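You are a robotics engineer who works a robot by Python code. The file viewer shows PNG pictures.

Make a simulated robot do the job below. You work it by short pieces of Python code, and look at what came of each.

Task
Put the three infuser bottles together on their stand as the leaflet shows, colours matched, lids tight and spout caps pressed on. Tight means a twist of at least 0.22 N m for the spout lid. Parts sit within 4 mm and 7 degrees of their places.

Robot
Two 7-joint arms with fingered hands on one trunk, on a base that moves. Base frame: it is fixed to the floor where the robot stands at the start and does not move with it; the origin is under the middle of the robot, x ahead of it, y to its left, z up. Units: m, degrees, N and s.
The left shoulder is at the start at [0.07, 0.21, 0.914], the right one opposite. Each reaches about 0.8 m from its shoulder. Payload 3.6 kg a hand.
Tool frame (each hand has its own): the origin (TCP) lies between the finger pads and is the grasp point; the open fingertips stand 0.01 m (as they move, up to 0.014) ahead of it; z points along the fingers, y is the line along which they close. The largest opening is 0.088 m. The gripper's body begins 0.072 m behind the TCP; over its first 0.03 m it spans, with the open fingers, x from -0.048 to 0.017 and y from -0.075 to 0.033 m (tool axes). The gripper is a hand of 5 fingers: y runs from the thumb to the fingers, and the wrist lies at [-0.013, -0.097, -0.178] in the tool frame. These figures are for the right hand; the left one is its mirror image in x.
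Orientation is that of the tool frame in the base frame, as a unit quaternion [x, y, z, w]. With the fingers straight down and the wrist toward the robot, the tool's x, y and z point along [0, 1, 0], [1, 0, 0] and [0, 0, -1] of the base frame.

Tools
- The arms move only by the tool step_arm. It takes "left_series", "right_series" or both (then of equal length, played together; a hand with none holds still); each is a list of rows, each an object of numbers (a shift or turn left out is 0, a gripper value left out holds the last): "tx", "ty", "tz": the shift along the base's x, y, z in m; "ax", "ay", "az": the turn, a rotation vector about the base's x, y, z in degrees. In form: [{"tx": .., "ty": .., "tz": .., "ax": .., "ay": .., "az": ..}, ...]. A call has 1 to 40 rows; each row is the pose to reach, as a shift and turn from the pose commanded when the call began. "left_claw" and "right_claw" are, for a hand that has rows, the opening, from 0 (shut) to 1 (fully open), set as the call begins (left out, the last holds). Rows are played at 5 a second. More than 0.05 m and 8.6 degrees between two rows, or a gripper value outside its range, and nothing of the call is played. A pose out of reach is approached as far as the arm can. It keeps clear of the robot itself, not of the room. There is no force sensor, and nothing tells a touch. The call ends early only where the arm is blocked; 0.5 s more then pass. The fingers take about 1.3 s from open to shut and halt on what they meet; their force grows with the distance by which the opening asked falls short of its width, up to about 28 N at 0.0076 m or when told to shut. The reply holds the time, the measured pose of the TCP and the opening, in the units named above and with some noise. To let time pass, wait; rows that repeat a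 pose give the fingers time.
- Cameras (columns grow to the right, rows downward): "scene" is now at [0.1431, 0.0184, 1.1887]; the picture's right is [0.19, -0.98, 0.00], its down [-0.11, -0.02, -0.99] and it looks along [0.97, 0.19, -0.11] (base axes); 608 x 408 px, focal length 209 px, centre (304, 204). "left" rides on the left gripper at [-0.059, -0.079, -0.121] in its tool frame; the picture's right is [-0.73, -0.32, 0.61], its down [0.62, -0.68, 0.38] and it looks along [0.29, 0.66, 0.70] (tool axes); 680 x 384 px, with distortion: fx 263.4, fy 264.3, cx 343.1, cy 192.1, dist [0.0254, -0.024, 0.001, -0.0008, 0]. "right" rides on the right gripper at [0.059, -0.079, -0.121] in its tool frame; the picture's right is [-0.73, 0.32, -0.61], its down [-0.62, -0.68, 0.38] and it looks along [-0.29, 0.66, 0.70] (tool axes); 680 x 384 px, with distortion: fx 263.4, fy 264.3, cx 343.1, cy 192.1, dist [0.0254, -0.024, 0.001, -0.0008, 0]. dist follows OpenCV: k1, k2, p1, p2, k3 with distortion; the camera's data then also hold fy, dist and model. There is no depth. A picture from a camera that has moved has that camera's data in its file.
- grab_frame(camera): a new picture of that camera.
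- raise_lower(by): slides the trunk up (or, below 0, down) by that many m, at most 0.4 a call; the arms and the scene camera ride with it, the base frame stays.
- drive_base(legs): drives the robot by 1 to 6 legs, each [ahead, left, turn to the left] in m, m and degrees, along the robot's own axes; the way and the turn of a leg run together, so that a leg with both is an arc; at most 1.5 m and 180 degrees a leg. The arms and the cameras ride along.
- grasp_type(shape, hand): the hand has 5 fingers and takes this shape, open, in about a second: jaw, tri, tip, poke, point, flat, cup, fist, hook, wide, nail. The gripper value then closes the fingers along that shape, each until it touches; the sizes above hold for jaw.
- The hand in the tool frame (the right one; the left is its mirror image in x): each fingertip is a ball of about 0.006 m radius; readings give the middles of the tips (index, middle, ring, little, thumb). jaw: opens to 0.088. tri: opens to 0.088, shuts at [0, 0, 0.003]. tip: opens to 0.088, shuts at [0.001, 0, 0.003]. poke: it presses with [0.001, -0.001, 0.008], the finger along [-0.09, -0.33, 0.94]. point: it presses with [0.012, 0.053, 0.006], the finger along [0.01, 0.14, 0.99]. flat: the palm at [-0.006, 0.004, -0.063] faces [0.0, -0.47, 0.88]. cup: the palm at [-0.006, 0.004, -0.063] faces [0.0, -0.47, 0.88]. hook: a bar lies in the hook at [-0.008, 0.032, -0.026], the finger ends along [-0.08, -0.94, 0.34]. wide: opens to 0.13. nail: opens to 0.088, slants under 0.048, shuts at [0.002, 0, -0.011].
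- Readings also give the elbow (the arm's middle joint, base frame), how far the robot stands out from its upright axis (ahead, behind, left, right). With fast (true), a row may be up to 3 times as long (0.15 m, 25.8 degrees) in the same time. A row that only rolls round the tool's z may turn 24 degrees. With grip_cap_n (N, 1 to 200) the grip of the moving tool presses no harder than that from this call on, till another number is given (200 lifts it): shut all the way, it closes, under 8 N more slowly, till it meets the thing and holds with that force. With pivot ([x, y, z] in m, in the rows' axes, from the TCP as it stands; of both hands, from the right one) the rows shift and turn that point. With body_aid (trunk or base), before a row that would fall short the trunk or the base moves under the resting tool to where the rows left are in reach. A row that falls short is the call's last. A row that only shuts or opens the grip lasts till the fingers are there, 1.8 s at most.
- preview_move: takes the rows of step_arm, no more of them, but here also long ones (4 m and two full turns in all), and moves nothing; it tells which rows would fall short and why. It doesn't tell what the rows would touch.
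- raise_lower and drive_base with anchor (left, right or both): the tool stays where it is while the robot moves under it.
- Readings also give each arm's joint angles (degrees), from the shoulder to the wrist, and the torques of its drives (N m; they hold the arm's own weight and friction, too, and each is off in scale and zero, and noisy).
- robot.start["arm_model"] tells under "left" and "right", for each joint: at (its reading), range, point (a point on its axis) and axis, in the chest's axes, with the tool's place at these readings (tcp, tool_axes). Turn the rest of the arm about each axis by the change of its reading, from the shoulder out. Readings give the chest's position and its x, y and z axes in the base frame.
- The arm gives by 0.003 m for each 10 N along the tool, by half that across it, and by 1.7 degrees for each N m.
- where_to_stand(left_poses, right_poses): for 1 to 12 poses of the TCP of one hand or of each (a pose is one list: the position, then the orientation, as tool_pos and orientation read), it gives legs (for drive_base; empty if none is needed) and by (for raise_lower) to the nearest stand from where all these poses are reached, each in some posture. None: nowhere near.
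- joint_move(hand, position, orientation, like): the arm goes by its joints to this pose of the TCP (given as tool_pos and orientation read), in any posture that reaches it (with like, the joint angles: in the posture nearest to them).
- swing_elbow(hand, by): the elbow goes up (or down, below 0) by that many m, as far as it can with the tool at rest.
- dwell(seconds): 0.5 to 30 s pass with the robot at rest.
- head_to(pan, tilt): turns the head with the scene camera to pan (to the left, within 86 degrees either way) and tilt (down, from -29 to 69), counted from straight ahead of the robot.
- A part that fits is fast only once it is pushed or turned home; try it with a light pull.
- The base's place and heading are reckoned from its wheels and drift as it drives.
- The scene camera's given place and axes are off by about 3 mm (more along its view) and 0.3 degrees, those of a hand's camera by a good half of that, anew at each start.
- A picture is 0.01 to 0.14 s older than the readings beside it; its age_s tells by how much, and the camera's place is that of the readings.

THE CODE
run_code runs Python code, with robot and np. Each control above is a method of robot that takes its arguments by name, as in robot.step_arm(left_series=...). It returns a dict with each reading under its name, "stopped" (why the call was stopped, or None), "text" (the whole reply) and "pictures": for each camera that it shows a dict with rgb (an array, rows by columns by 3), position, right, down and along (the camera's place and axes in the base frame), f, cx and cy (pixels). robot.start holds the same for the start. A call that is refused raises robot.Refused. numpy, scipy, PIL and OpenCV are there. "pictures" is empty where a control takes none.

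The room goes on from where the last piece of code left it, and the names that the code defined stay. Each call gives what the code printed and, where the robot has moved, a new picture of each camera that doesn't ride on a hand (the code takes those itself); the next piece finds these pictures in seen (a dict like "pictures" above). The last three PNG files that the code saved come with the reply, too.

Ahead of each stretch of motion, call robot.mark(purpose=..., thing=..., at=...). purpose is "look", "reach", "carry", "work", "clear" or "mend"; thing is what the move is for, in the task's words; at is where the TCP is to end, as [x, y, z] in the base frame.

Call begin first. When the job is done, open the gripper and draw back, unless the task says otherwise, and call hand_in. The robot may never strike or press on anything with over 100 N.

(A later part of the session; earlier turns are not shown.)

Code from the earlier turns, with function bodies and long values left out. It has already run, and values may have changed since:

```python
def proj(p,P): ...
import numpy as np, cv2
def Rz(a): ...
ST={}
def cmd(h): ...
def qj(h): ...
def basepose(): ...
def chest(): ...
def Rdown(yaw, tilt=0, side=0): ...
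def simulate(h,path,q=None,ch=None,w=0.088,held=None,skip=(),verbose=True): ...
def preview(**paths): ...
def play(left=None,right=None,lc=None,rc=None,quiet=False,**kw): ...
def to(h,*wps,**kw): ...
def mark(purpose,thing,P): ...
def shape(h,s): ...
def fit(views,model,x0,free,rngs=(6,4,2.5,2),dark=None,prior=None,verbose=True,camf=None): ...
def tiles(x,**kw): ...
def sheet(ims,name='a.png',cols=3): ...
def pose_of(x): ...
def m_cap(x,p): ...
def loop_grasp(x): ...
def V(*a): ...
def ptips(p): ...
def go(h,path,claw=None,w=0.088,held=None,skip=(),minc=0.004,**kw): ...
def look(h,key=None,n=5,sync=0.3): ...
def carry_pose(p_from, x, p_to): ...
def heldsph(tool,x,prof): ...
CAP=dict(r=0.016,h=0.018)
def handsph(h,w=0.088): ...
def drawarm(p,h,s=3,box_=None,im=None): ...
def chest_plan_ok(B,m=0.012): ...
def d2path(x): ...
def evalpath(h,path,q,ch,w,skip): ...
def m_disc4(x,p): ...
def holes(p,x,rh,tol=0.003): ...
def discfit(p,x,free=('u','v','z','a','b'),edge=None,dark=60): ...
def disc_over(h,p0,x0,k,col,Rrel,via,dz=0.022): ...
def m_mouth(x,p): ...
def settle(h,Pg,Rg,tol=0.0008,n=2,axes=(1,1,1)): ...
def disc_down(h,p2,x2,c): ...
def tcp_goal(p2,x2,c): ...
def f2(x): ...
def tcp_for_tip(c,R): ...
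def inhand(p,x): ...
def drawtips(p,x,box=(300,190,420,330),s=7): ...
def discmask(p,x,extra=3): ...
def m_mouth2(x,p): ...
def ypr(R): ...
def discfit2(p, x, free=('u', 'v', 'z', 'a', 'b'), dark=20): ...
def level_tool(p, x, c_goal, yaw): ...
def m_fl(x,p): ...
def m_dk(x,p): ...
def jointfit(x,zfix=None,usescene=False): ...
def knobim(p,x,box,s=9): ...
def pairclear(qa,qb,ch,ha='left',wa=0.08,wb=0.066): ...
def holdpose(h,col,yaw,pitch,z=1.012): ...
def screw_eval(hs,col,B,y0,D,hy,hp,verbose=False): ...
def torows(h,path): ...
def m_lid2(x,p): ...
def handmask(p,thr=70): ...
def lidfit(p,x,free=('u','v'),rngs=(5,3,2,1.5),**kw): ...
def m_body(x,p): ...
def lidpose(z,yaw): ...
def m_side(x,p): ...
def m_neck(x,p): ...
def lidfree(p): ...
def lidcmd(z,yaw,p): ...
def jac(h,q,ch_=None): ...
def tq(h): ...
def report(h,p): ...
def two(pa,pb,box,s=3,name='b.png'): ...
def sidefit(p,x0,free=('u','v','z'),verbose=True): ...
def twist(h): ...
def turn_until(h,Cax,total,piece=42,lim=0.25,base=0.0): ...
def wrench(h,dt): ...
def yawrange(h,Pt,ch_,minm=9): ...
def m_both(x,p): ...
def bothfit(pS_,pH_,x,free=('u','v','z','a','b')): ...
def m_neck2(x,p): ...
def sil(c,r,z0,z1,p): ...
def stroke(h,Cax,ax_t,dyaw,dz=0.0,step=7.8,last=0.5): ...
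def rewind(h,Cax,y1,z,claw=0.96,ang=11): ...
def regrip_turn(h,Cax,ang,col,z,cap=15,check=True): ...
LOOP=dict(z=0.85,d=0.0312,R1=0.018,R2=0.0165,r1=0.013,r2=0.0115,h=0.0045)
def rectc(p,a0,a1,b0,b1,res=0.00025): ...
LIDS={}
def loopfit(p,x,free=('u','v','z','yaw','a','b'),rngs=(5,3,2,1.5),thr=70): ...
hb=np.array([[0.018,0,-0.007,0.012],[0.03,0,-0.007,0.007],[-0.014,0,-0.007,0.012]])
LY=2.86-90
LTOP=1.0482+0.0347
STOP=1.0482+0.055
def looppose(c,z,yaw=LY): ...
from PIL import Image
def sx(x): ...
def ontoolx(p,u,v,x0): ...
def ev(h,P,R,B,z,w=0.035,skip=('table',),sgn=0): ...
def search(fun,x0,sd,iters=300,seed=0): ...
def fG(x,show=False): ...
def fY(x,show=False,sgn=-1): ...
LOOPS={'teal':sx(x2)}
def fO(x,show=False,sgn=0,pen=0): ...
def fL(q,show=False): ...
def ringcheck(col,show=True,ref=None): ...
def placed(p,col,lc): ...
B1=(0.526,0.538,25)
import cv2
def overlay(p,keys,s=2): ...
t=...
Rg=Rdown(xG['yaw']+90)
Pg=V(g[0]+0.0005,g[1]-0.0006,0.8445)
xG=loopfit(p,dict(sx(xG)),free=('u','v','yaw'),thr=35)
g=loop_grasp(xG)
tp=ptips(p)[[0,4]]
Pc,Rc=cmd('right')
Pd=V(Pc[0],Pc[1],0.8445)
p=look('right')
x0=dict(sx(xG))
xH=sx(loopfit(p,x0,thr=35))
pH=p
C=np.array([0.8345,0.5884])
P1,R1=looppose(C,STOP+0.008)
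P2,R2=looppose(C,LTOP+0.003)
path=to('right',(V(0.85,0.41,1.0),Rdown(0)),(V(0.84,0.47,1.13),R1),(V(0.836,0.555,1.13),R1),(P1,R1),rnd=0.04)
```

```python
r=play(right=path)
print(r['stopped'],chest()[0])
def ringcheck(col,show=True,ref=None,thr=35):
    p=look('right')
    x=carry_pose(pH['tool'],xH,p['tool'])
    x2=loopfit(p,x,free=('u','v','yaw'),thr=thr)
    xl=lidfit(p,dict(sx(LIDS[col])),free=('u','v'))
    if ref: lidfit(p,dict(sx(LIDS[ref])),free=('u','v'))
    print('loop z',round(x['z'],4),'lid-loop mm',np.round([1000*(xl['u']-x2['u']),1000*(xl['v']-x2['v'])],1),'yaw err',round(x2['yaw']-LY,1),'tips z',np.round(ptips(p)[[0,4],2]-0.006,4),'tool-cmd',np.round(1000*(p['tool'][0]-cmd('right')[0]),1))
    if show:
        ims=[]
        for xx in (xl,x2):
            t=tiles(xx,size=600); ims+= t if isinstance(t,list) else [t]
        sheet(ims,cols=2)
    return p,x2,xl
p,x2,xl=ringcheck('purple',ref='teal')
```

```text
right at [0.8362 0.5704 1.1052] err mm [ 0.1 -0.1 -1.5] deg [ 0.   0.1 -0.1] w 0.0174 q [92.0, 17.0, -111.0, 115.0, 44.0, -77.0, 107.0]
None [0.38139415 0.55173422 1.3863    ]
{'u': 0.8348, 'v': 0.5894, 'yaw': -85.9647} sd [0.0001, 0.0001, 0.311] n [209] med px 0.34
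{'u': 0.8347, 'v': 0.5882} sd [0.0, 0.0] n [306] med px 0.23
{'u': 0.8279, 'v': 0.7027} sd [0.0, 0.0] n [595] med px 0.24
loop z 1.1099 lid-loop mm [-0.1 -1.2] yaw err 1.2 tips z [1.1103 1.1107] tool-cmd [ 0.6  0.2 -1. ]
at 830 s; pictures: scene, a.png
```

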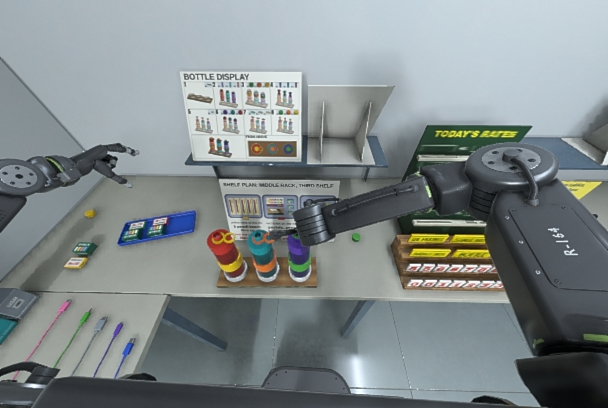

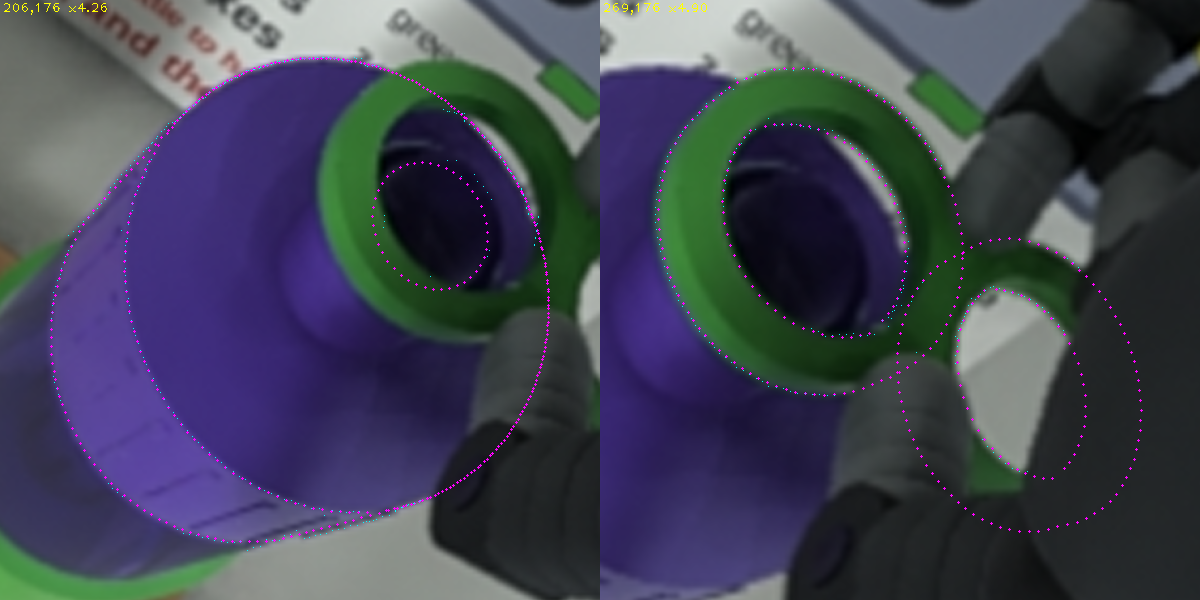

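```python
Pc,Rc=cmd('right')
cc=V(x2['u'],x2['v'],Pc[2]); M=Rz(-1.8)
Pn=cc+M@(Pc-cc)+V(0.0006,-0.0007,0); Rn=M@Rc
path=[(Pn+V(0,0,-z),Rn) for z in (0.002,0.005,0.009,0.014,0.019,0.023,0.0248)]
r=play(right=path)
p,x2,xl=ringcheck('purple',ref='teal')
```

```text
right at [0.8367 0.5694 1.0816] err mm [ 0.3 -0.4  0.1] deg [-0.1  0.1  0.1] w 0.0174 q [95.0, 14.0, -119.0, 113.0, 44.0, -72.0, 114.0]
{'u': 0.8352, 'v': 0.5892, 'yaw': -86.8956} sd [0.0001, 0.0001, 0.2353] n [132] med px 0.14
{'u': 0.8351, 'v': 0.5892} sd [0.0, 0.0] n [345] med px 0.20
{'u': 0.8271, 'v': 0.7039} sd [0.0, 0.0] n [529] med px 0.36
loop z 1.0861 lid-loop mm [-0.1 -0. ] yaw err 0.2 tips z [1.0859 1.0879] tool-cmd [0.1 0.8 0.1]
at 832 s; pictures: scene, a.png
```

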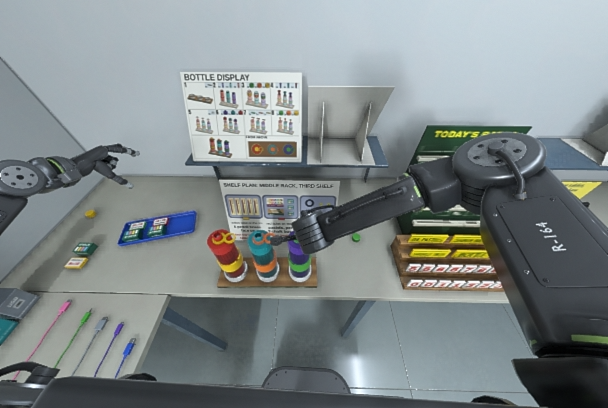

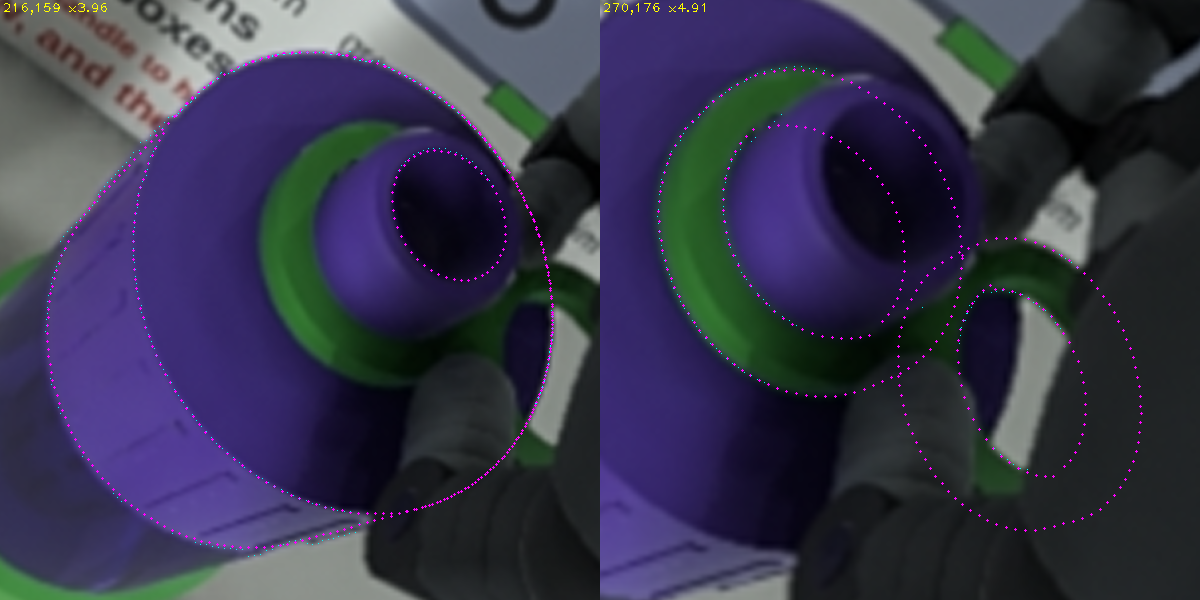

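```python
Pc,Rc=cmd('right')
path=to('right',(Pc+V(0,0,0.012),Rc),(Pc+V(0,0,0.03),Rc),(Pc+V(0.0,-0.025,0.052),Rc),rnd=0.012,step=0.02)
mark('clear','green loop',path[-1][0])
r=play(right=[(Pc+V(0,0,-0.0007),Rc)])
r=play(right=[(Pc+V(0,0,-0.0007),Rc)],rc=0.38)
r=play(right=path)
p=look('right')
def placed(p,col,lc,thr=30):
    xl=lidfit(p,dict(sx(LIDS[col])),free=('u','v'))
    x0=dict(LOOP); x0.update(u=xl['u'],v=xl['v'],z=LTOP,yaw=LY,a=0,b=0,col=lc)
    x2=loopfit(p,x0,free=('u','v','yaw'),thr=thr)
    print(col,'off mm',np.round([1000*(x2['u']-xl['u']),1000*(x2['v']-xl['v'])],1),'yaw err',round(x2['yaw']-LY,1))
    return xl,x2
ims=[]
for col,lc in (('red','yellow'),('teal','orange'),('purple','green')):
    try:
        xl,x2=placed(p,col,lc); LOOPS[col]=sx(x2)
        t=tiles(x2,size=450); ims+= t if isinstance(t,list) else [t]
    except Exception as e: print(col,repr(e))
sheet(ims,cols=3)
Image.fromarray(p['rgb']).resize((1360,768),Image.LANCZOS).save('b.png')
```

```text
right at [0.8367 0.5694 1.0816] err mm [ 0.2 -0.7  0.8] deg [-0.1  0.1  0.1] w 0.0174 q [95.0, 14.0, -119.0, 113.0, 44.0, -72.0, 114.0]
right at [0.8367 0.5694 1.0816] err mm [ 0.2 -0.7  0.8] deg [-0.1  0.1  0.1] w 0.0329 q [95.0, 14.0, -119.0, 113.0, 44.0, -72.0, 114.0]
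right at [0.8351 0.5448 1.134 ] err mm [-1.4 -0.4  0.5] deg [-0.1  0.1  0.1] w 0.0329 q [104.0, 18.0, -120.0, 120.0, 50.0, -71.0, 113.0]
{'u': 0.8193, 'v': 0.8153} sd [0.0003, 0.0003] n [111] med px 1.21
numpy/_core/fromnumeric.py:3860: RuntimeWarning: Mean of empty slice.
  return _methods._mean(a, axis=axis, dtype=dtype,
numpy/_core/_methods.py:144: RuntimeWarning: invalid value encountered in scalar divide
  ret = ret.dtype.type(ret / rcount)
{'u': 0.8193, 'v': 0.8153, 'yaw': -87.14} sd [0.0, 0.0, 0.0] n [0] med px nan
red off mm [0. 0.] yaw err 0.0
{'u': 0.8266, 'v': 0.7031} sd [0.0, 0.0] n [409] med px 0.25
{'u': 0.8274, 'v': 0.7034, 'yaw': -83.8588} sd [0.0001, 0.0, 0.1527] n [350] med px 0.31
teal off mm [0.9 0.3] yaw err 3.3
{'u': 0.8337, 'v': 0.5892} sd [0.0001, 0.0] n [389] med px 0.27
{'u': 0.8343, 'v': 0.5889, 'yaw': -85.1} sd [0.0001, 0.0, 0.1675] n [265] med px 0.15
purple off mm [ 0.6 -0.3] yaw err 2.0
at 836 s; pictures: scene, a.png, b.png
```

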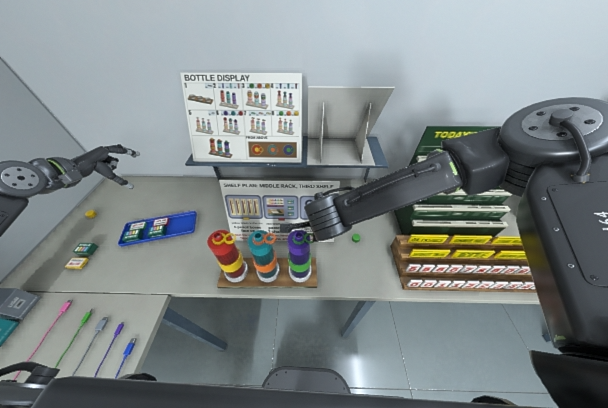

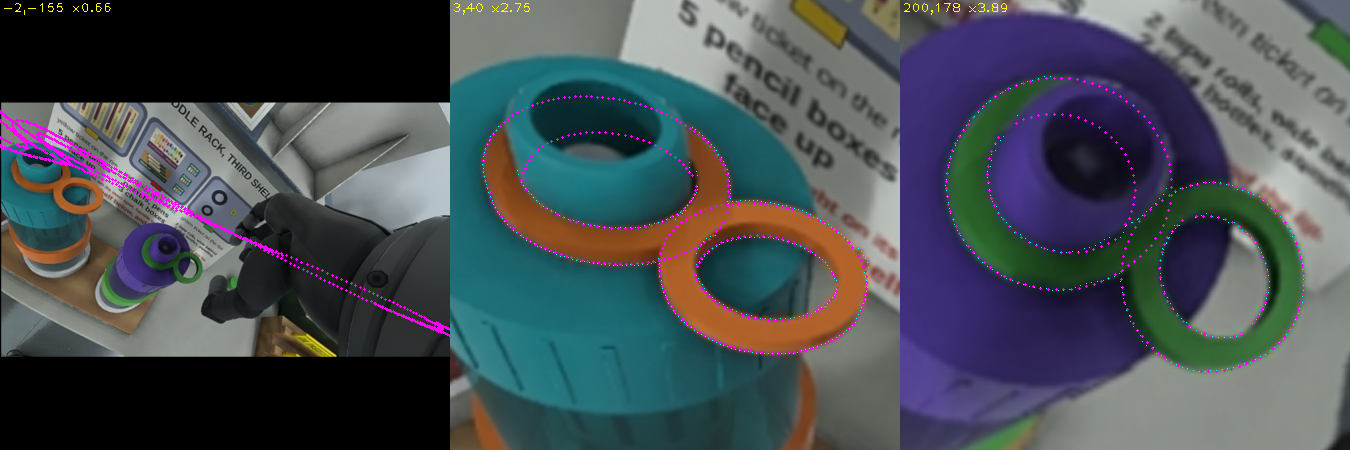

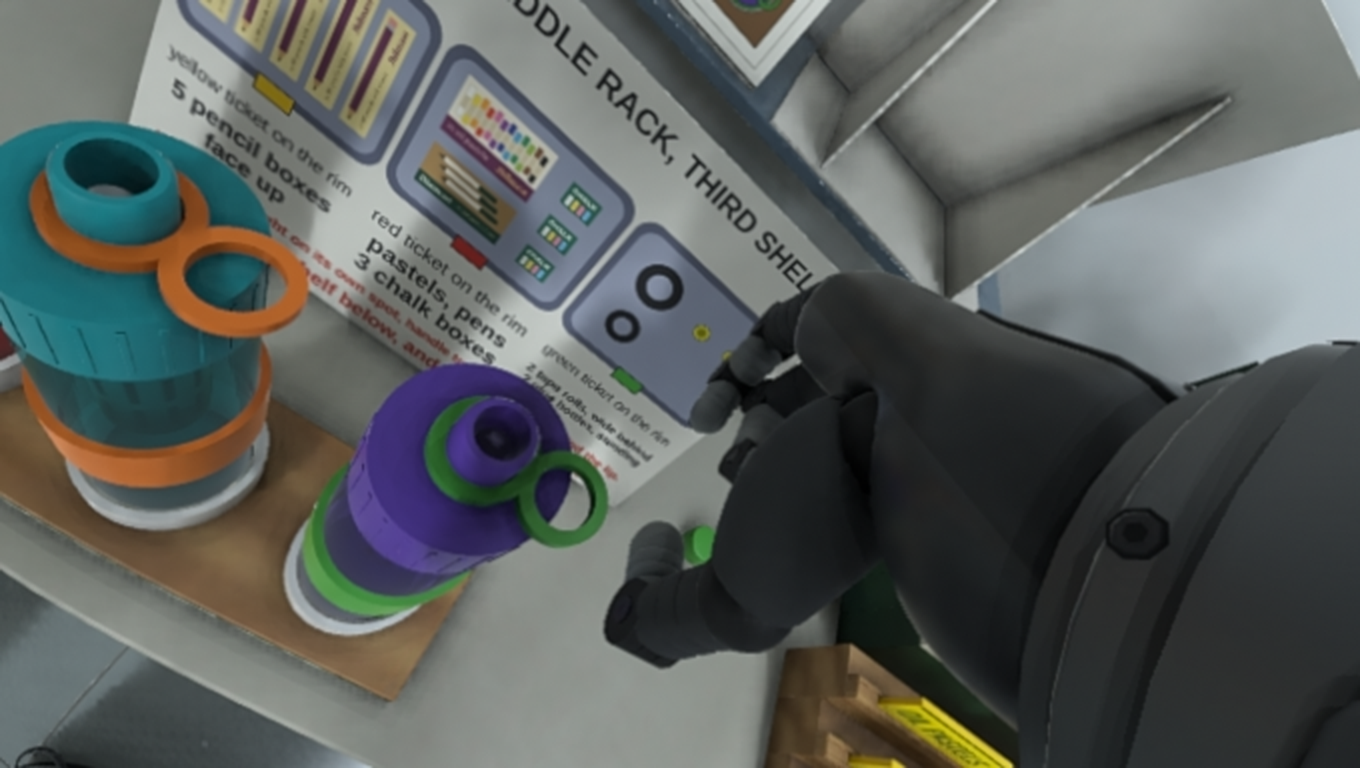

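```python
Bc=tuple(basepose()); zc=chest()[0][2]; print(Bc,zc)
for z in (1.39,1.35,1.3):
    print(z,'pick',[(yaw,int(r[0]),r[3][3] if r[3] else None) for yaw in (-10,0,10,20,30,45,60) for r in [ev('right',V(0.9916,0.3658,0.864),Rdown(yaw),Bc,z,w=0.06,skip=('table','gcap'),sgn=-1)]])
    print(z,'pick t8',[(yaw,int(r[0]),r[3][3] if r[3] else None) for yaw in (-10,0,10,20,30,45,60) for r in [ev('right',V(0.9916,0.3658,0.864),Rdown(yaw,8),Bc,z,w=0.06,skip=('table','gcap'),sgn=-1)]])
    print(z,'place',[(yaw,int(r[0])) for yaw in (0,15,30,45,60,80,100) for r in [ev('right',V(0.834,0.589,1.115),Rdown(yaw),Bc,z,w=0.035,skip=('pspout','pbot'),sgn=-1)]])
print('teal from B1',[(yaw,int(r[0]),r[3]) for yaw in (60,80,100,120,140,160) for r in [ev('right',V(0.827,0.703,1.115),Rdown(yaw),B1,1.39,w=0.035,skip=('tspout','tbot'),sgn=-1)]])
```

```text
(np.float64(0.3775074601960564), np.float64(0.5518879911550137), np.float64(-0.12394884855386845)) 1.3895
1.39 pick [(-10, 35, 50), (0, 35, 50), (10, 35, 48), (20, 32, 45), (30, 27, 39), (45, 8, 20), (60, -99, None)]
1.39 pick t8 [(-10, 35, 54), (0, 35, 55), (10, 35, 53), (20, 35, 50), (30, 31, 44), (45, 13, 25), (60, -99, None)]
1.39 place [(0, 17), (15, 20), (30, 26), (45, 33), (60, 35), (80, 35), (100, 35)]
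1.35 pick [(-10, 35, 62), (0, 35, 62), (10, 35, 60), (20, 35, 58), (30, 35, 54), (45, 31, 44), (60, 13, 25)]
1.35 pick t8 [(-10, 35, 66), (0, 35, 66), (10, 35, 65), (20, 35, 62), (30, 35, 57), (45, 34, 46), (60, 11, 24)]
1.35 place [(0, 19), (15, 22), (30, 27), (45, 33), (60, 35), (80, 35), (100, 34)]
1.3 pick [(-10, 34, 73), (0, 35, 73), (10, 35, 72), (20, 35, 69), (30, 35, 66), (45, 35, 58), (60, 34, 47)]
1.3 pick t8 [(-10, 33, 77), (0, 35, 77), (10, 35, 76), (20, 35, 73), (30, 35, 69), (45, 35, 60), (60, 35, 47)]
1.3 place [(0, 21), (15, 25), (30, 29), (45, 34), (60, 35), (80, 35), (100, 30)]
teal from B1 [(60, 17, [106, 15, -126, 136, 34, -61, 108]), (80, 19, [101, 25, -122, 134, 36, -48, 79]), (100, 24, [73, 36, -94, 130, 57, -54, 24]), (120, 31, [94, 31, -114, 123, 84, -33, -4]), (140, 35, [89, 30, -107, 115, 106, -44, -41]), (160, 30, [95, 22, -114, 107, 126, -49, -72])]
at 836 s; pictures: none, as the robot has not moved
```

```python
mark('reach','green cap',V(0.9916,0.3658,0.864))
r=shape('right','tri')
RC=Rdown(10)
path=to('right',(V(0.865,0.43,1.11),Rdown(6)),(V(0.975,0.366,0.96),RC),(V(0.9916,0.3658,0.897),RC),rnd=0.05)
t=preview(right=path)['text']
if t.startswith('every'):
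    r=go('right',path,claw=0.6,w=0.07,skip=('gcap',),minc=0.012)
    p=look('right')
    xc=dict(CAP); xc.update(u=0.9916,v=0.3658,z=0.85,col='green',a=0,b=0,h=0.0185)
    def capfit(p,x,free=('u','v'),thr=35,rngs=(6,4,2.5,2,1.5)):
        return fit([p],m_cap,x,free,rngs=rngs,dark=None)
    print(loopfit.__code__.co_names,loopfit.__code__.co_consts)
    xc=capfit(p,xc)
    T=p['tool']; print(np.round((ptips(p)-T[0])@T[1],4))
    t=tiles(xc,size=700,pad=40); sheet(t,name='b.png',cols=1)
```

```text
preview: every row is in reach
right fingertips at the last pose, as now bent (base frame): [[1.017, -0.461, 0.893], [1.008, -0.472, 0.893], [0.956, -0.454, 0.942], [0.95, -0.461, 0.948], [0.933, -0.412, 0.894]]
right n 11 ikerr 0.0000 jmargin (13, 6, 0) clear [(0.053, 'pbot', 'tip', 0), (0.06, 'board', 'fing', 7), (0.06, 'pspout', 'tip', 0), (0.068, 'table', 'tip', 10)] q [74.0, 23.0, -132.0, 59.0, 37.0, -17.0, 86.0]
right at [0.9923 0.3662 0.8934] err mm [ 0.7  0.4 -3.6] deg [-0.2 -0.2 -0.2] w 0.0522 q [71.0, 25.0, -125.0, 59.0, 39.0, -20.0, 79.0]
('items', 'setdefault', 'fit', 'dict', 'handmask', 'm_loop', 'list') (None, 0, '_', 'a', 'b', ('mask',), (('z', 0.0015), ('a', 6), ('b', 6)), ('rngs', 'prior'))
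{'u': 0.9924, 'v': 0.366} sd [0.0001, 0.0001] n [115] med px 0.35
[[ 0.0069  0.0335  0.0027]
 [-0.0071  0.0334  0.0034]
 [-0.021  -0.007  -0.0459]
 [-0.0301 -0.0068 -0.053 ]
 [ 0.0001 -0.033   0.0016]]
at 840 s; pictures: scene, b.png
```

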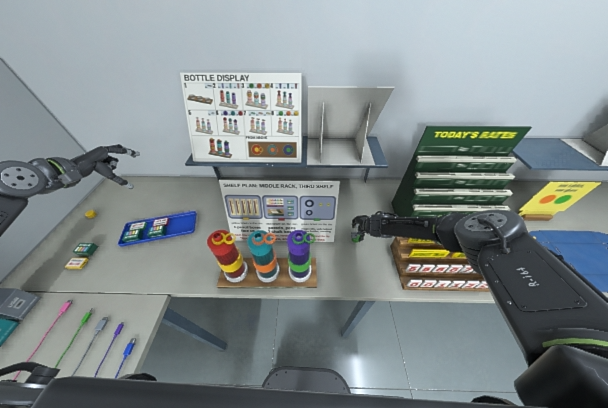

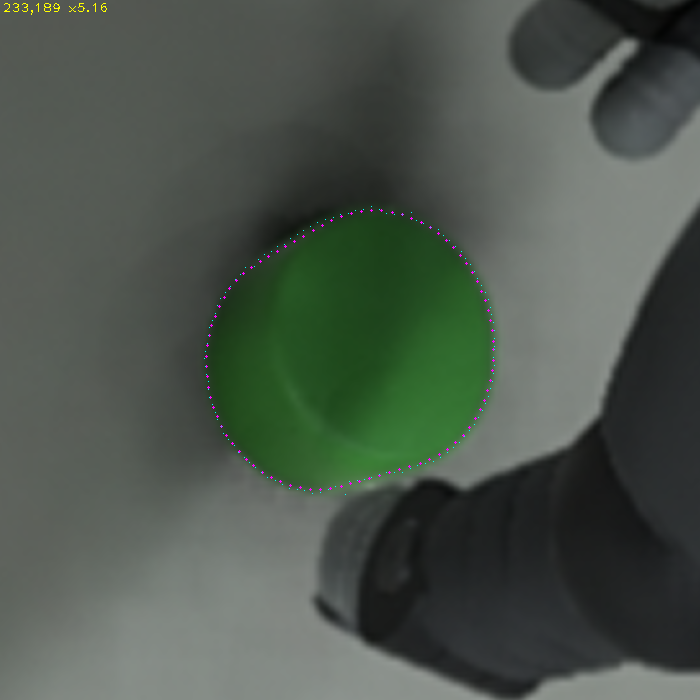

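```python
e=p['tool'][0]-cmd('right')[0]; print(e)
Pg=V(xc['u'],xc['v'],0.8645)
r=play(right=[(Pg+V(0,0,z),RC) for z in (0.02,0.008,0.0)])
p=look('right'); xc=capfit(p,dict(sx(xc))); print(inhand(p,xc),p['tool'][0])
```

```text
[ 0.00101713 -0.0000627  -0.00097802]
right at [0.9926 0.3651 0.8628] err mm [ 0.2 -0.9 -1.7] deg [-0.3 -0.1 -0.2] w 0.0522 q [66.0, 21.0, -125.0, 50.0, 40.0, -15.0, 77.0]
{'u': 0.9911, 'v': 0.3669} sd [0.0001, 0.0001] n [130] med px 0.39
(array([ 1.9, -0.4, 14.1]), array([-0.004, -0.001, -1.   ])) [0.99179402 0.36514979 0.86407295]
at 842 s; pictures: scene
```

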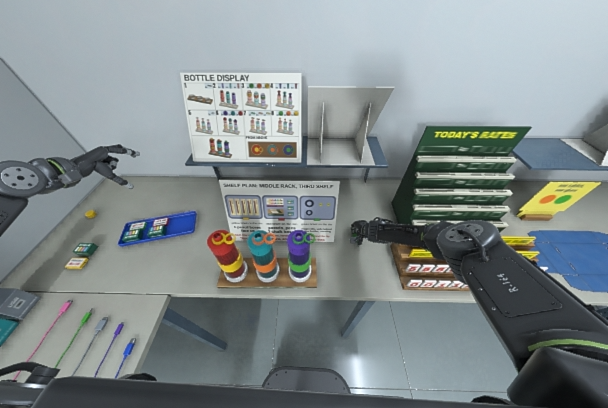

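```python
Pc,Rc=cmd('right')
r=play(right=[(Pc,Rc)],rc=0.0,grip_cap_n=20)
mark('carry','green cap',V(0.834,0.589,1.105))
r=play(right=[(Pc+V(0,0,0.012),Rc),(Pc+V(-0.003,0,0.035),Rc)])
p=look('right')
def capfit(p,x,free=('u','v'),thr=30,rngs=(6,4,2.5,2,1.5),prior=None):
    x={k:v for k,v in x.items() if not k.startswith('_')}
    pp=dict(p,mask=handmask(p,thr))
    return fit([pp],m_cap,x,list(free),rngs=rngs,prior=prior)
T=p['tool']; c0=T[0]+T[1]@V(0,0,0.014)
x0=dict(sx(xc)); x0.update(u=c0[0],v=c0[1],z=c0[2])
xH=capfit(p,x0,('u','v','z','a','b'),prior=dict(z=0.0015,a=5,b=5)); pH=p
print(inhand(p,xH)); print(np.round((ptips(p)-T[0])@T[1],4)[[0,1,4]])
t=tiles(xH,size=700,pad=40); sheet(t,name='b.png',cols=1)
```

```text
right at [0.9925 0.365  0.863 ] err mm [ 0.3 -0.7 -1.4] deg [-0.1 -0.2 -0.2] w 0.0261 q [66.0, 21.0, -125.0, 50.0, 40.0, -15.0, 77.0]
right at [0.9888 0.3629 0.8993] err mm [-0.4 -2.9 -0.1] deg [ 0.1 -0.1  0.3] w 0.0213 q [71.0, 26.0, -123.0, 62.0, 38.0, -20.0, 78.0]
{'u': 0.9879, 'v': 0.3657, 'z': 0.8835, 'a': -3.6744, 'b': 7.6558} sd [0.0013, 0.0003, 0.0012, 1.29, 4.8584] n [60] med px 0.16
(array([ 1. , -0.8, 16.4]), array([ 0.039,  0.145, -0.989]))
[[ 0.0082  0.0175  0.003 ]
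 [-0.0073  0.0162  0.0026]
 [-0.0004 -0.0204  0.0019]]
at 844 s; pictures: scene, b.png
```

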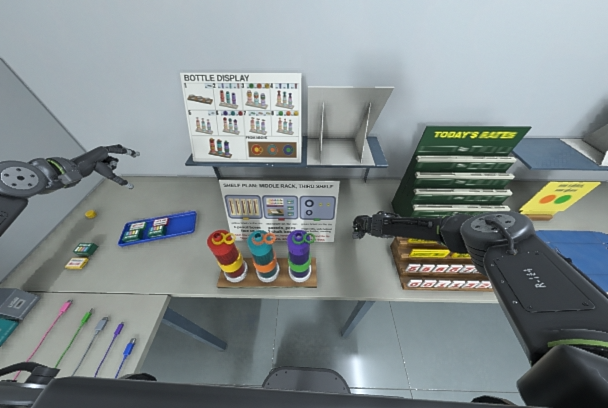

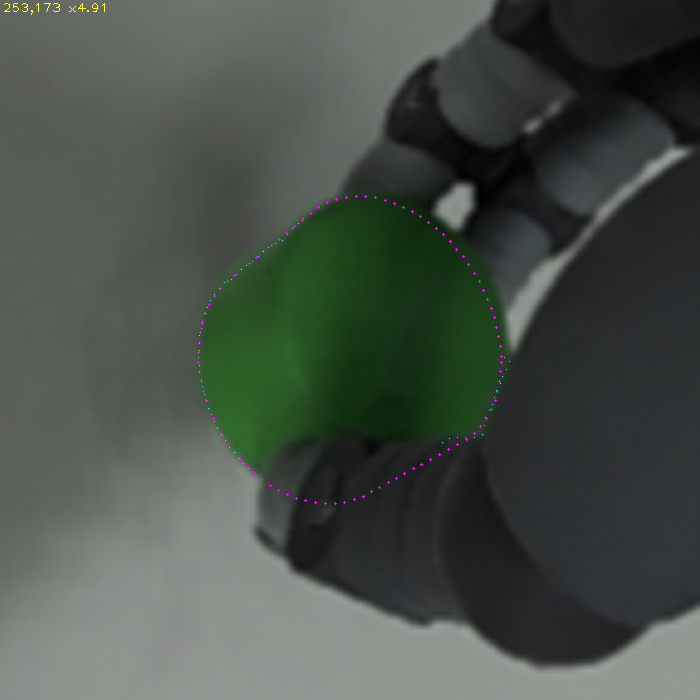

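```python
hm=handmask(p,30); print(type(hm),getattr(hm,'dtype',None),getattr(hm,'shape',None),hm.mean())
RP=Rdown(45)
hbC=heldsph(p['tool'],dict(x0),np.array([[0.016,0],[0.016,0.018]]))
Ph=V(0.8342,0.5888,STOP+0.009+0.015)
path=to('right',(V(0.95,0.37,1.0),Rdown(18)),(V(0.87,0.46,1.145),Rdown(35)),(V(0.838,0.58,1.145),RP),(Ph,RP),rnd=0.05)
t=preview(right=path)['text']
if t.startswith('every'):
    r=go('right',path,w=0.03,held=hbC,skip=('gcap',),minc=-0.004)
    p=look('right')
    Image.fromarray(np.clip(255*(p['rgb'][130:330,200:450]/255.)**0.7,0,255).astype(np.uint8)).resize((1250,1000),Image.BICUBIC).save('a.png')
```

```text
<class 'numpy.ndarray'> bool (384, 680) 0.9430836397058824
preview: every row is in reach
right fingertips at the last pose, as now bent (base frame): [[1.032, -0.161, 1.124], [1.03, -0.177, 1.124], [1.009, -0.191, 1.181], [1.009, -0.2, 1.185], [0.994, -0.17, 1.125]]
right n 13 ikerr 0.0000 jmargin (18, 3, 5) clear [(0.007, 'pspout', 'held', 12), (0.027, 'pbot', 'held', 12), (0.064, 'board', 'fing', 1), (0.07, 'tbot', 'tip', 12)] q [103.0, 21.0, -121.0, 114.0, 52.0, -40.0, 70.0]
right at [0.834  0.5875 1.1281] err mm [-0.2 -1.3  0.9] deg [-0.1  0.1  0.1] w 0.0205 q [99.0, 23.0, -116.0, 114.0, 52.0, -44.0, 66.0]
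at 848 s; pictures: scene, a.png
```

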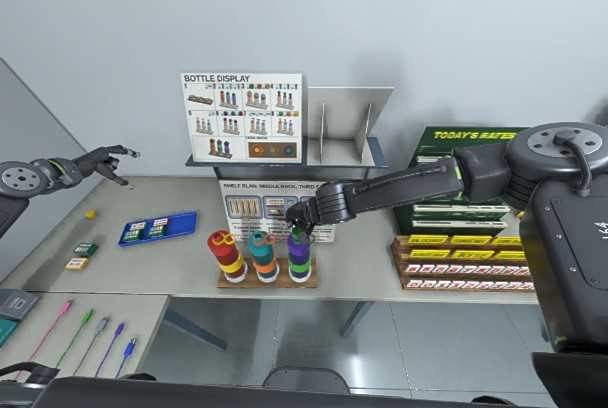

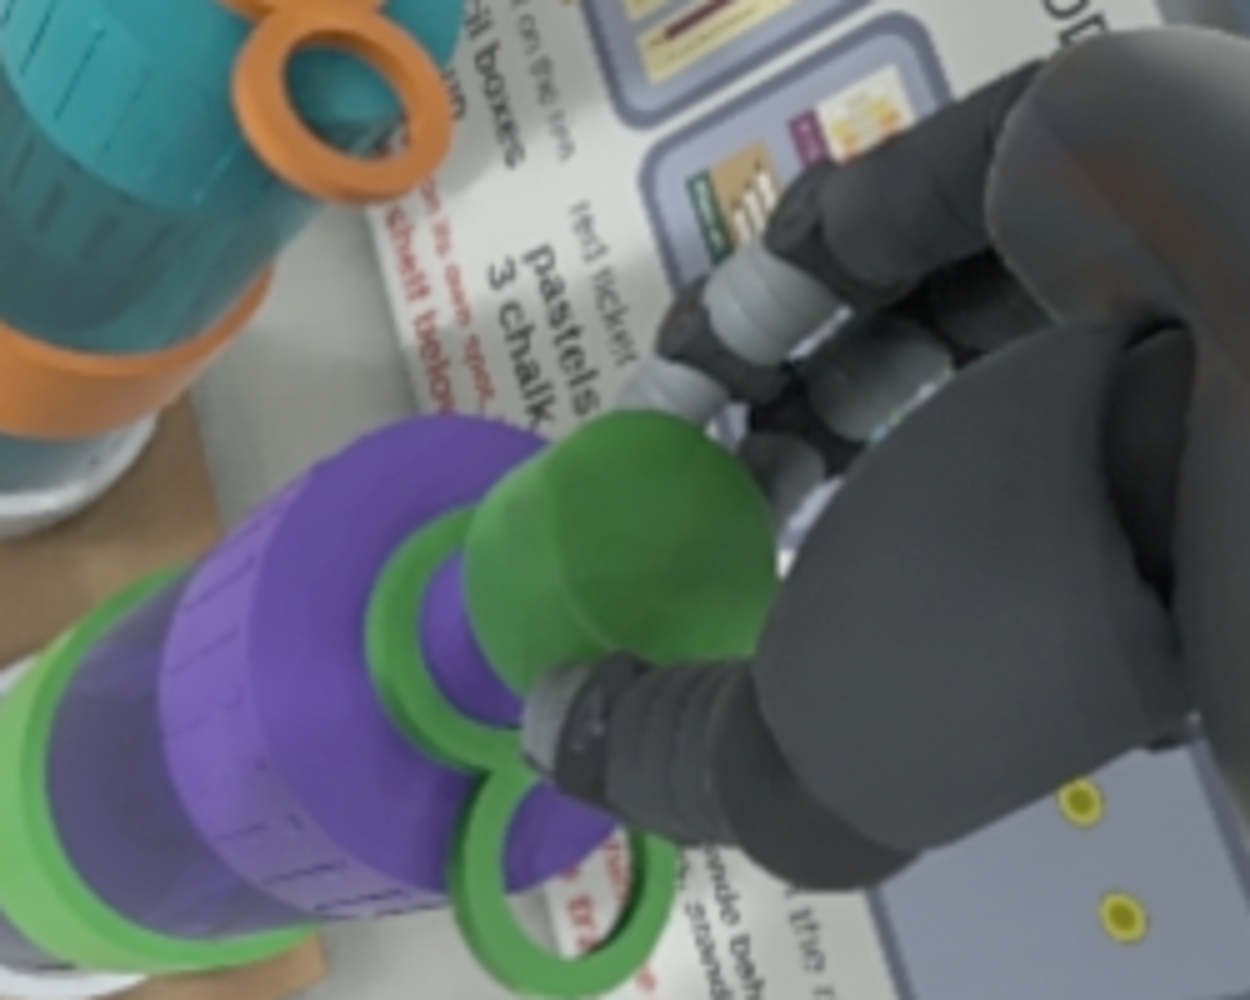

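```python
def polymask(polys):
    m=np.ones((384,680),np.uint8)
    for pl in polys: cv2.fillPoly(m,[np.round(np.array(pl)).astype(np.int32)],0)
    return m.astype(bool)
cr=lambda pts:[(200+a/5,130+b/5) for a,b in pts]
THUMB=cr([(505,690),(560,650),(740,640),(765,570),(900,400),(1249,300),(1249,999),(505,999)])
MC=polymask([THUMB,cr([(430,490),(480,490),(475,560),(430,560)])])
def capfit2(p,x,free=('u','v','z','a','b'),mask=None,prior=None,rngs=(5,3,2,1.5)):
    x={k:v for k,v in x.items() if not k.startswith('_')}
    return fit([dict(p,mask=MC if mask is None else mask)],m_cap,x,list(free),rngs=rngs,prior=prior)
T=p['tool']; c0=T[0]+T[1]@V(0,0,0.0145)
x0.update(u=c0[0],v=c0[1],z=c0[2],a=0,b=0)
xa=capfit2(p,x0,prior=dict(z=0.003,a=8,b=8)); print(inhand(p,xa))
xb=capfit2(p,x0,free=('u','v','z')); print(inhand(p,xb))
xl=lidfit(p,dict(sx(LIDS['purple'])),free=('u','v'))
print(np.round((ptips(p)-T[0])@T[1],4)[[0,1,4]])
def drawcap(p,xs,box=(270,190,380,290),s=9,name='a.png'):
    im=np.clip(255*(p['rgb'][box[1]:box[3],box[0]:box[2]]/255.)**0.7,0,255).astype(np.uint8)
    im=cv2.resize(im,None,fx=s,fy=s,interpolation=cv2.INTER_CUBIC)
    th=np.linspace(0,2*np.pi,70)
    for x,colr in zip(xs,[(255,0,255),(255,255,0),(0,255,255)]):
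        c,Rm=pose_of(x)
        for hz in (0,x['h']):
            W_=c+np.c_[x['r']*np.cos(th),x['r']*np.sin(th),hz+0*th]@Rm.T
            for a in proj(p,W_): cv2.circle(im,(int((a[0]-box[0]+.5)*s),int((a[1]-box[1]+.5)*s)),1,colr,-1)
    Image.fromarray(im).save(name); return im
drawcap(p,[xa,xb]);
```

```text
{'u': 0.8318, 'v': 0.5889, 'z': 1.116, 'a': 0.5887, 'b': -3.3031} sd [0.0008, 0.0004, 0.0007, 1.4116, 3.5323] n [72] med px 0.20
(array([ 3. , -0.3, 13.2]), array([ 0.032, -0.052, -0.998]))
{'u': 0.8312, 'v': 0.5887, 'z': 1.1162} sd [0.0005, 0.0002, 0.0007] n [72] med px 0.25
(array([ 3.3, -0.8, 13. ]), array([-0.002, -0.004, -1.   ]))
{'u': 0.8336, 'v': 0.5875} sd [0.0001, 0.0001] n [217] med px 0.76
[[ 0.0082  0.0175  0.003 ]
 [-0.0082  0.0143  0.0035]
 [-0.0004 -0.0204  0.0019]]
at 848 s; pictures: a.png
```

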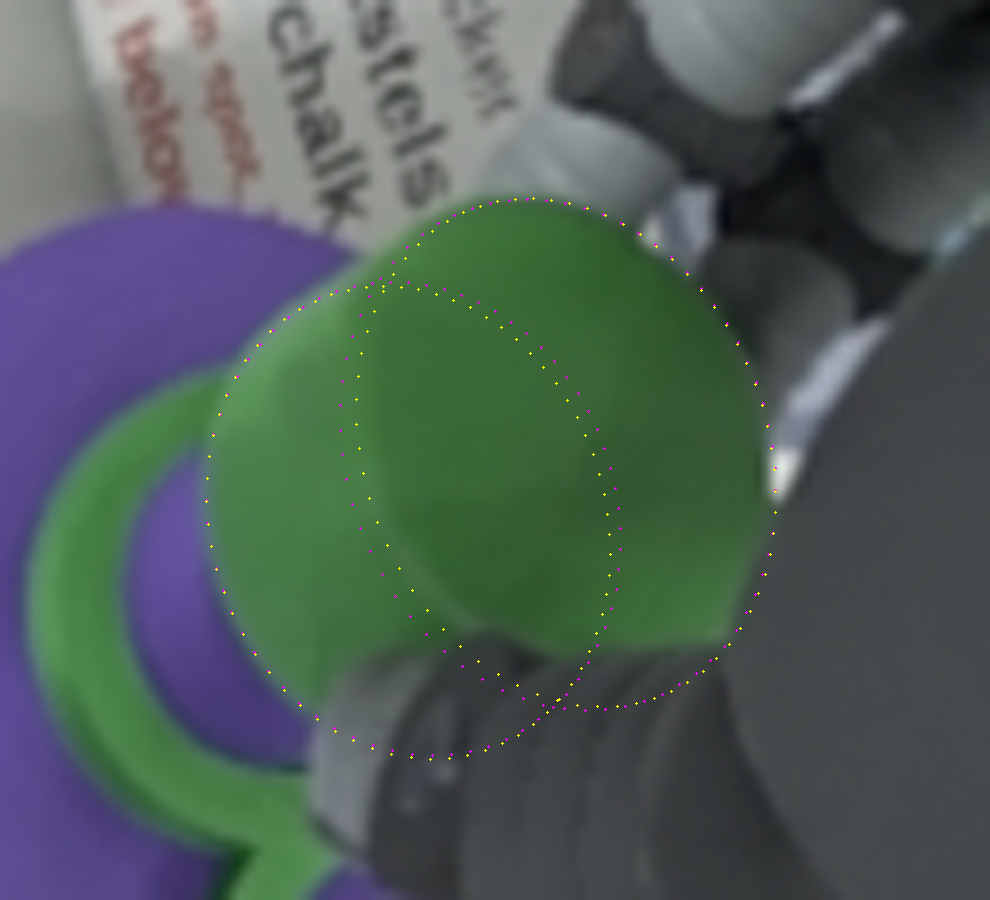

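```python
def circum(tp):
    A_=2*(tp[1:,:2]-tp[0,:2]); b_=(tp[1:,:2]**2).sum(1)-(tp[0,:2]**2).sum(); c=np.linalg.solve(A_,b_); return c,np.linalg.norm(tp[0,:2]-c)
def tipsT(h): return np.array(ST[h+'_fingertips'])[[0,1,4]]
def outl(p,x,grow=3):
    c,Rm=pose_of(x); th=np.linspace(0,2*np.pi,40)
    W_=np.vstack([c+np.c_[x['r']*np.cos(th),x['r']*np.sin(th),hz+0*th]@Rm.T for hz in (0,x['h'])])
    hull=cv2.convexHull(proj(p,W_).astype(np.float32))[:,0,:]
    m=np.zeros((384,680),np.uint8); cv2.fillPoly(m,[np.round(hull).astype(np.int32)],1)
    return cv2.dilate(m,np.ones((2*grow+1,2*grow+1),np.uint8)).astype(bool)
def m_lidbody(x,p):
    g=m_lid2(x,p); g0=dict(g[0]); g0['prof']=g0['prof'][:2]
    return [g0,g[2]]
def lidfit2(p,col,xcap,thumb=None,x=None):
    m=handmask(p,45)&~outl(p,xcap)&polymask([THUMB if thumb is None else thumb])
    lp=dict(LOOPS[col]); lp.update(r=0.018,h=0.0045); m&=~outl(p,lp,2)
    lp2=dict(lp); a=np.radians(lp['yaw']); lp2.update(u=lp['u']+0.0312*np.cos(a),v=lp['v']+0.0312*np.sin(a)); m&=~outl(p,lp2,2)
    return fit([dict(p,mask=m)],m_lidbody,dict(sx(x or LIDS[col])),['u','v'],rngs=(5,3,2,1.5))
xl=lidfit2(p,'purple',xb)
xt=lidfit(p,dict(sx(LIDS['teal'])),free=('u','v'))
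cc,rr=circum(tipsT('right')); print('circum',cc,rr,ST['right_width'])
d=V(xl['u']-xb['u'],xl['v']-xb['v'],0); print('lid-cap',d)
Pc,Rc=cmd('right'); print(p['tool'][0]-Pc)
if np.linalg.norm(d)<0.005:
    Pn=Pc+d
    r=play(right=[(Pn+V(0,0,-0.005),Rc),(Pn+V(0,0,-0.0105),Rc)])
    tq0=tq('right')
    p=look('right',n=3)
    T=p['tool']; cc,rr=circum(tipsT('right')); c0=T[0]+T[1]@V(cc[0],cc[1],0.013)
    x0.update(u=c0[0],v=c0[1],z=c0[2],a=0,b=0)
    xb=capfit2(p,x0,free=('u','v','z')); xl=lidfit2(p,'purple',xb)
    print('circum',cc,inhand(p,xb),'lid-cap',xl['u']-xb['u'],xl['v']-xb['v'])
    drawcap(p,[xb]);
```

```text
{'u': 0.8337, 'v': 0.5874} sd [0.0001, 0.0001] n [126] med px 0.83
{'u': 0.8285, 'v': 0.7035} sd [0.0001, 0.0001] n [305] med px 0.28
circum [ 0.00336152 -0.00132781] 0.019439582957630926 0.0205
lid-cap [ 0.00243337 -0.0012142   0.        ]
[-0.00002963 -0.00126935  0.00142832]
right at [0.8355 0.5857 1.1157] err mm [-1.1 -1.3 -1.6] deg [-0.   0.1  0. ] w 0.0205 q [98.0, 23.0, -116.0, 113.0, 50.0, -44.0, 66.0]
{'u': 0.8344, 'v': 0.589, 'z': 1.1035} sd [0.0005, 0.0002, 0.0006] n [71] med px 0.24
{'u': 0.8353, 'v': 0.5899} sd [0.0001, 0.0001] n [148] med px 0.18
circum [ 0.00377501 -0.00024318] (array([ 3. , -0.7, 13. ]), array([-0.002, -0.004, -1.   ])) lid-cap 0.0008186413710712381 0.0008655071510990098
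at 848 s; pictures: scene, a.png
```

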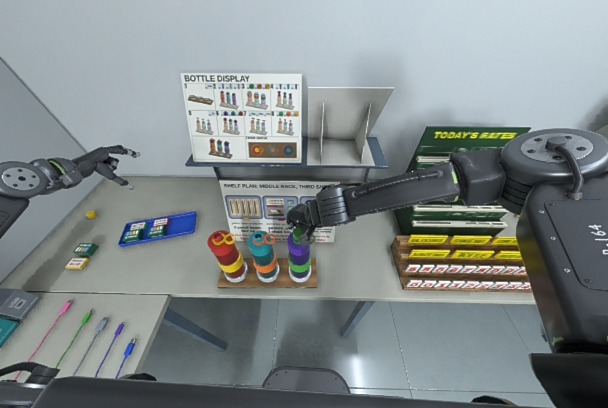

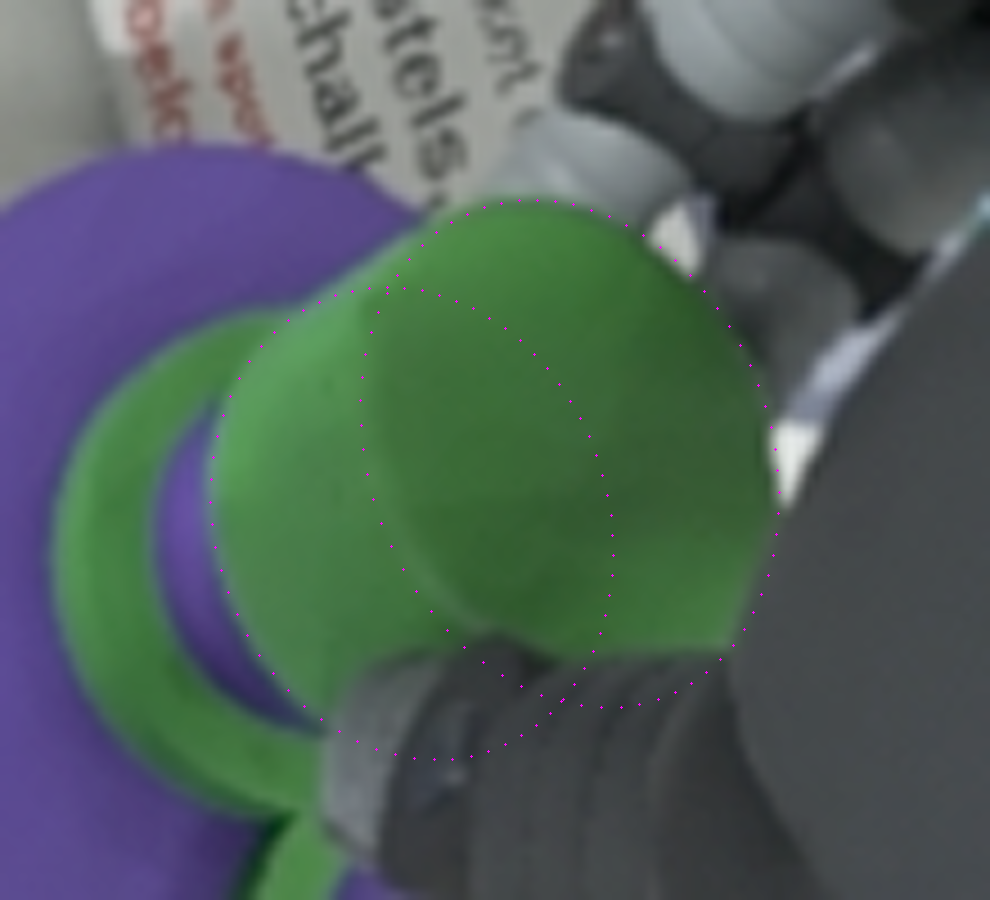

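```python
def capcheck(col,h='right',show=True,zT=0.013,mask=None,thumb=None):
    global xb,xl,p
    p=look(h,n=4)
    T=p['tool']; cc,rr=circum(tipsT(h)); c0=T[0]+T[1]@V(cc[0],cc[1],zT)
    x0.update(u=c0[0],v=c0[1],z=c0[2],a=0,b=0)
    xb=capfit2(p,x0,free=('u','v','z'),mask=mask); xl=lidfit2(p,col,xb,thumb=thumb)
    print('circum',np.round(cc*1000,1),'inhand',inhand(p,xb)[0],'lid-cap',np.round([1000*(xl['u']-xb['u']),1000*(xl['v']-xb['v'])],1),'cap z',round(xb['z'],4),'tool-cmd',np.round(1000*(T[0]-cmd(h)[0]),1),'wrench',np.round(wrench(h,tq(h)-tq0),2))
    if show: drawcap(p,[xb],box=(250,180,380,300) if h=='right' else (300,180,430,300),s=8)
mark('work','green cap',V(0.835,0.589,1.10))
Pc,Rc=cmd('right'); Pn=Pc+V(0.0008,0.0009,0)
r=play(right=[(Pn+V(0,0,-z),Rc) for z in (0.0005,0.003,0.006)])
capcheck('purple')
```

```text
right at [0.8363 0.5859 1.1114] err mm [-1.3 -2.1  0.3] deg [ 0.   0.2 -0. ] w 0.0205 q [96.0, 23.0, -116.0, 112.0, 49.0, -43.0, 66.0]
{'u': 0.8348, 'v': 0.59, 'z': 1.0978} sd [0.0004, 0.0002, 0.0005] n [72] med px 0.22
{'u': 0.8353, 'v': 0.5896} sd [0.0001, 0.0001] n [156] med px 0.21
circum [ 3.8 -0.2] inhand [ 3.1 -0.8 12.9] lid-cap [ 0.5 -0.4] cap z 1.0978 tool-cmd [ 0.   0.3 -0.3] wrench [-0.41 -0.23 -0.19  0.02  0.01  0.1 ]
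at 849 s; pictures: scene, a.png
```

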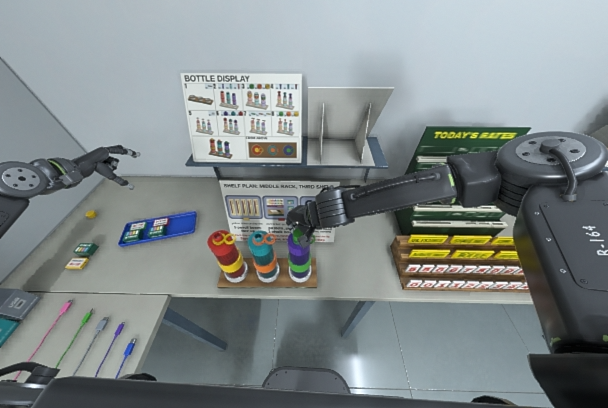

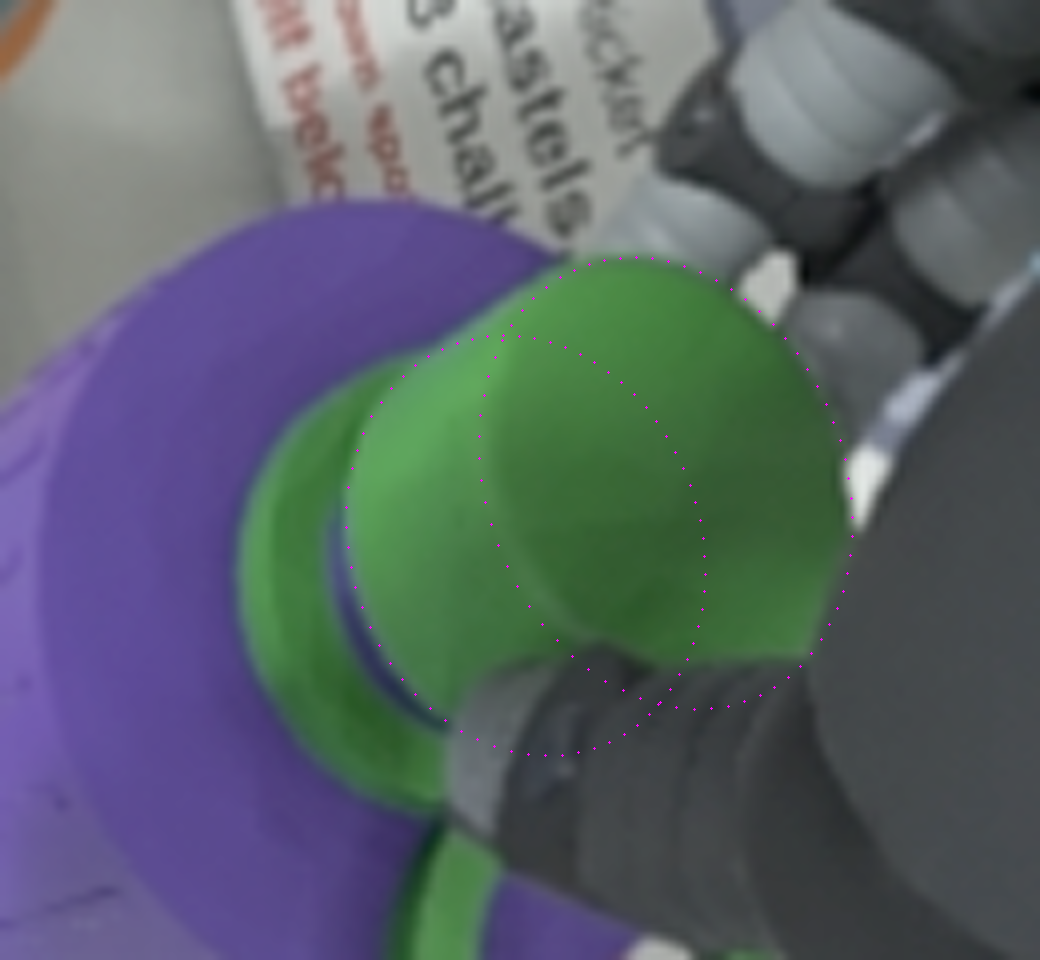

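```python
Pc,Rc=cmd('right'); Pn=Pc+V(0.0003,-0.0002,0)
r=play(right=[(Pn+V(0,0,-z),Rc) for z in (0.0025,0.005,0.007)])
capcheck('purple')
```

```text
right at [0.8378 0.5865 1.1035] err mm [-0.1 -1.4 -0.5] deg [ 0.   0.2 -0. ] w 0.0205 q [96.0, 23.0, -117.0, 112.0, 48.0, -43.0, 66.0]
{'u': 0.822, 'v': 0.5848, 'z': 1.107} sd [0.0004, 0.0002, 0.0006] n [85] med px 0.46
{'u': 0.8359, 'v': 0.5884} sd [0.0001, 0.0001] n [158] med px 0.26
circum [ 4.  -1.2] inhand [  9.9 -13.   -1.8] lid-cap [13.9  3.6] cap z 1.107 tool-cmd [ 0.2 -0.6  0.9] wrench [ 1.14  0.21 -0.99  0.06  0.21  0.16]
at 850 s; pictures: scene, a.png
```

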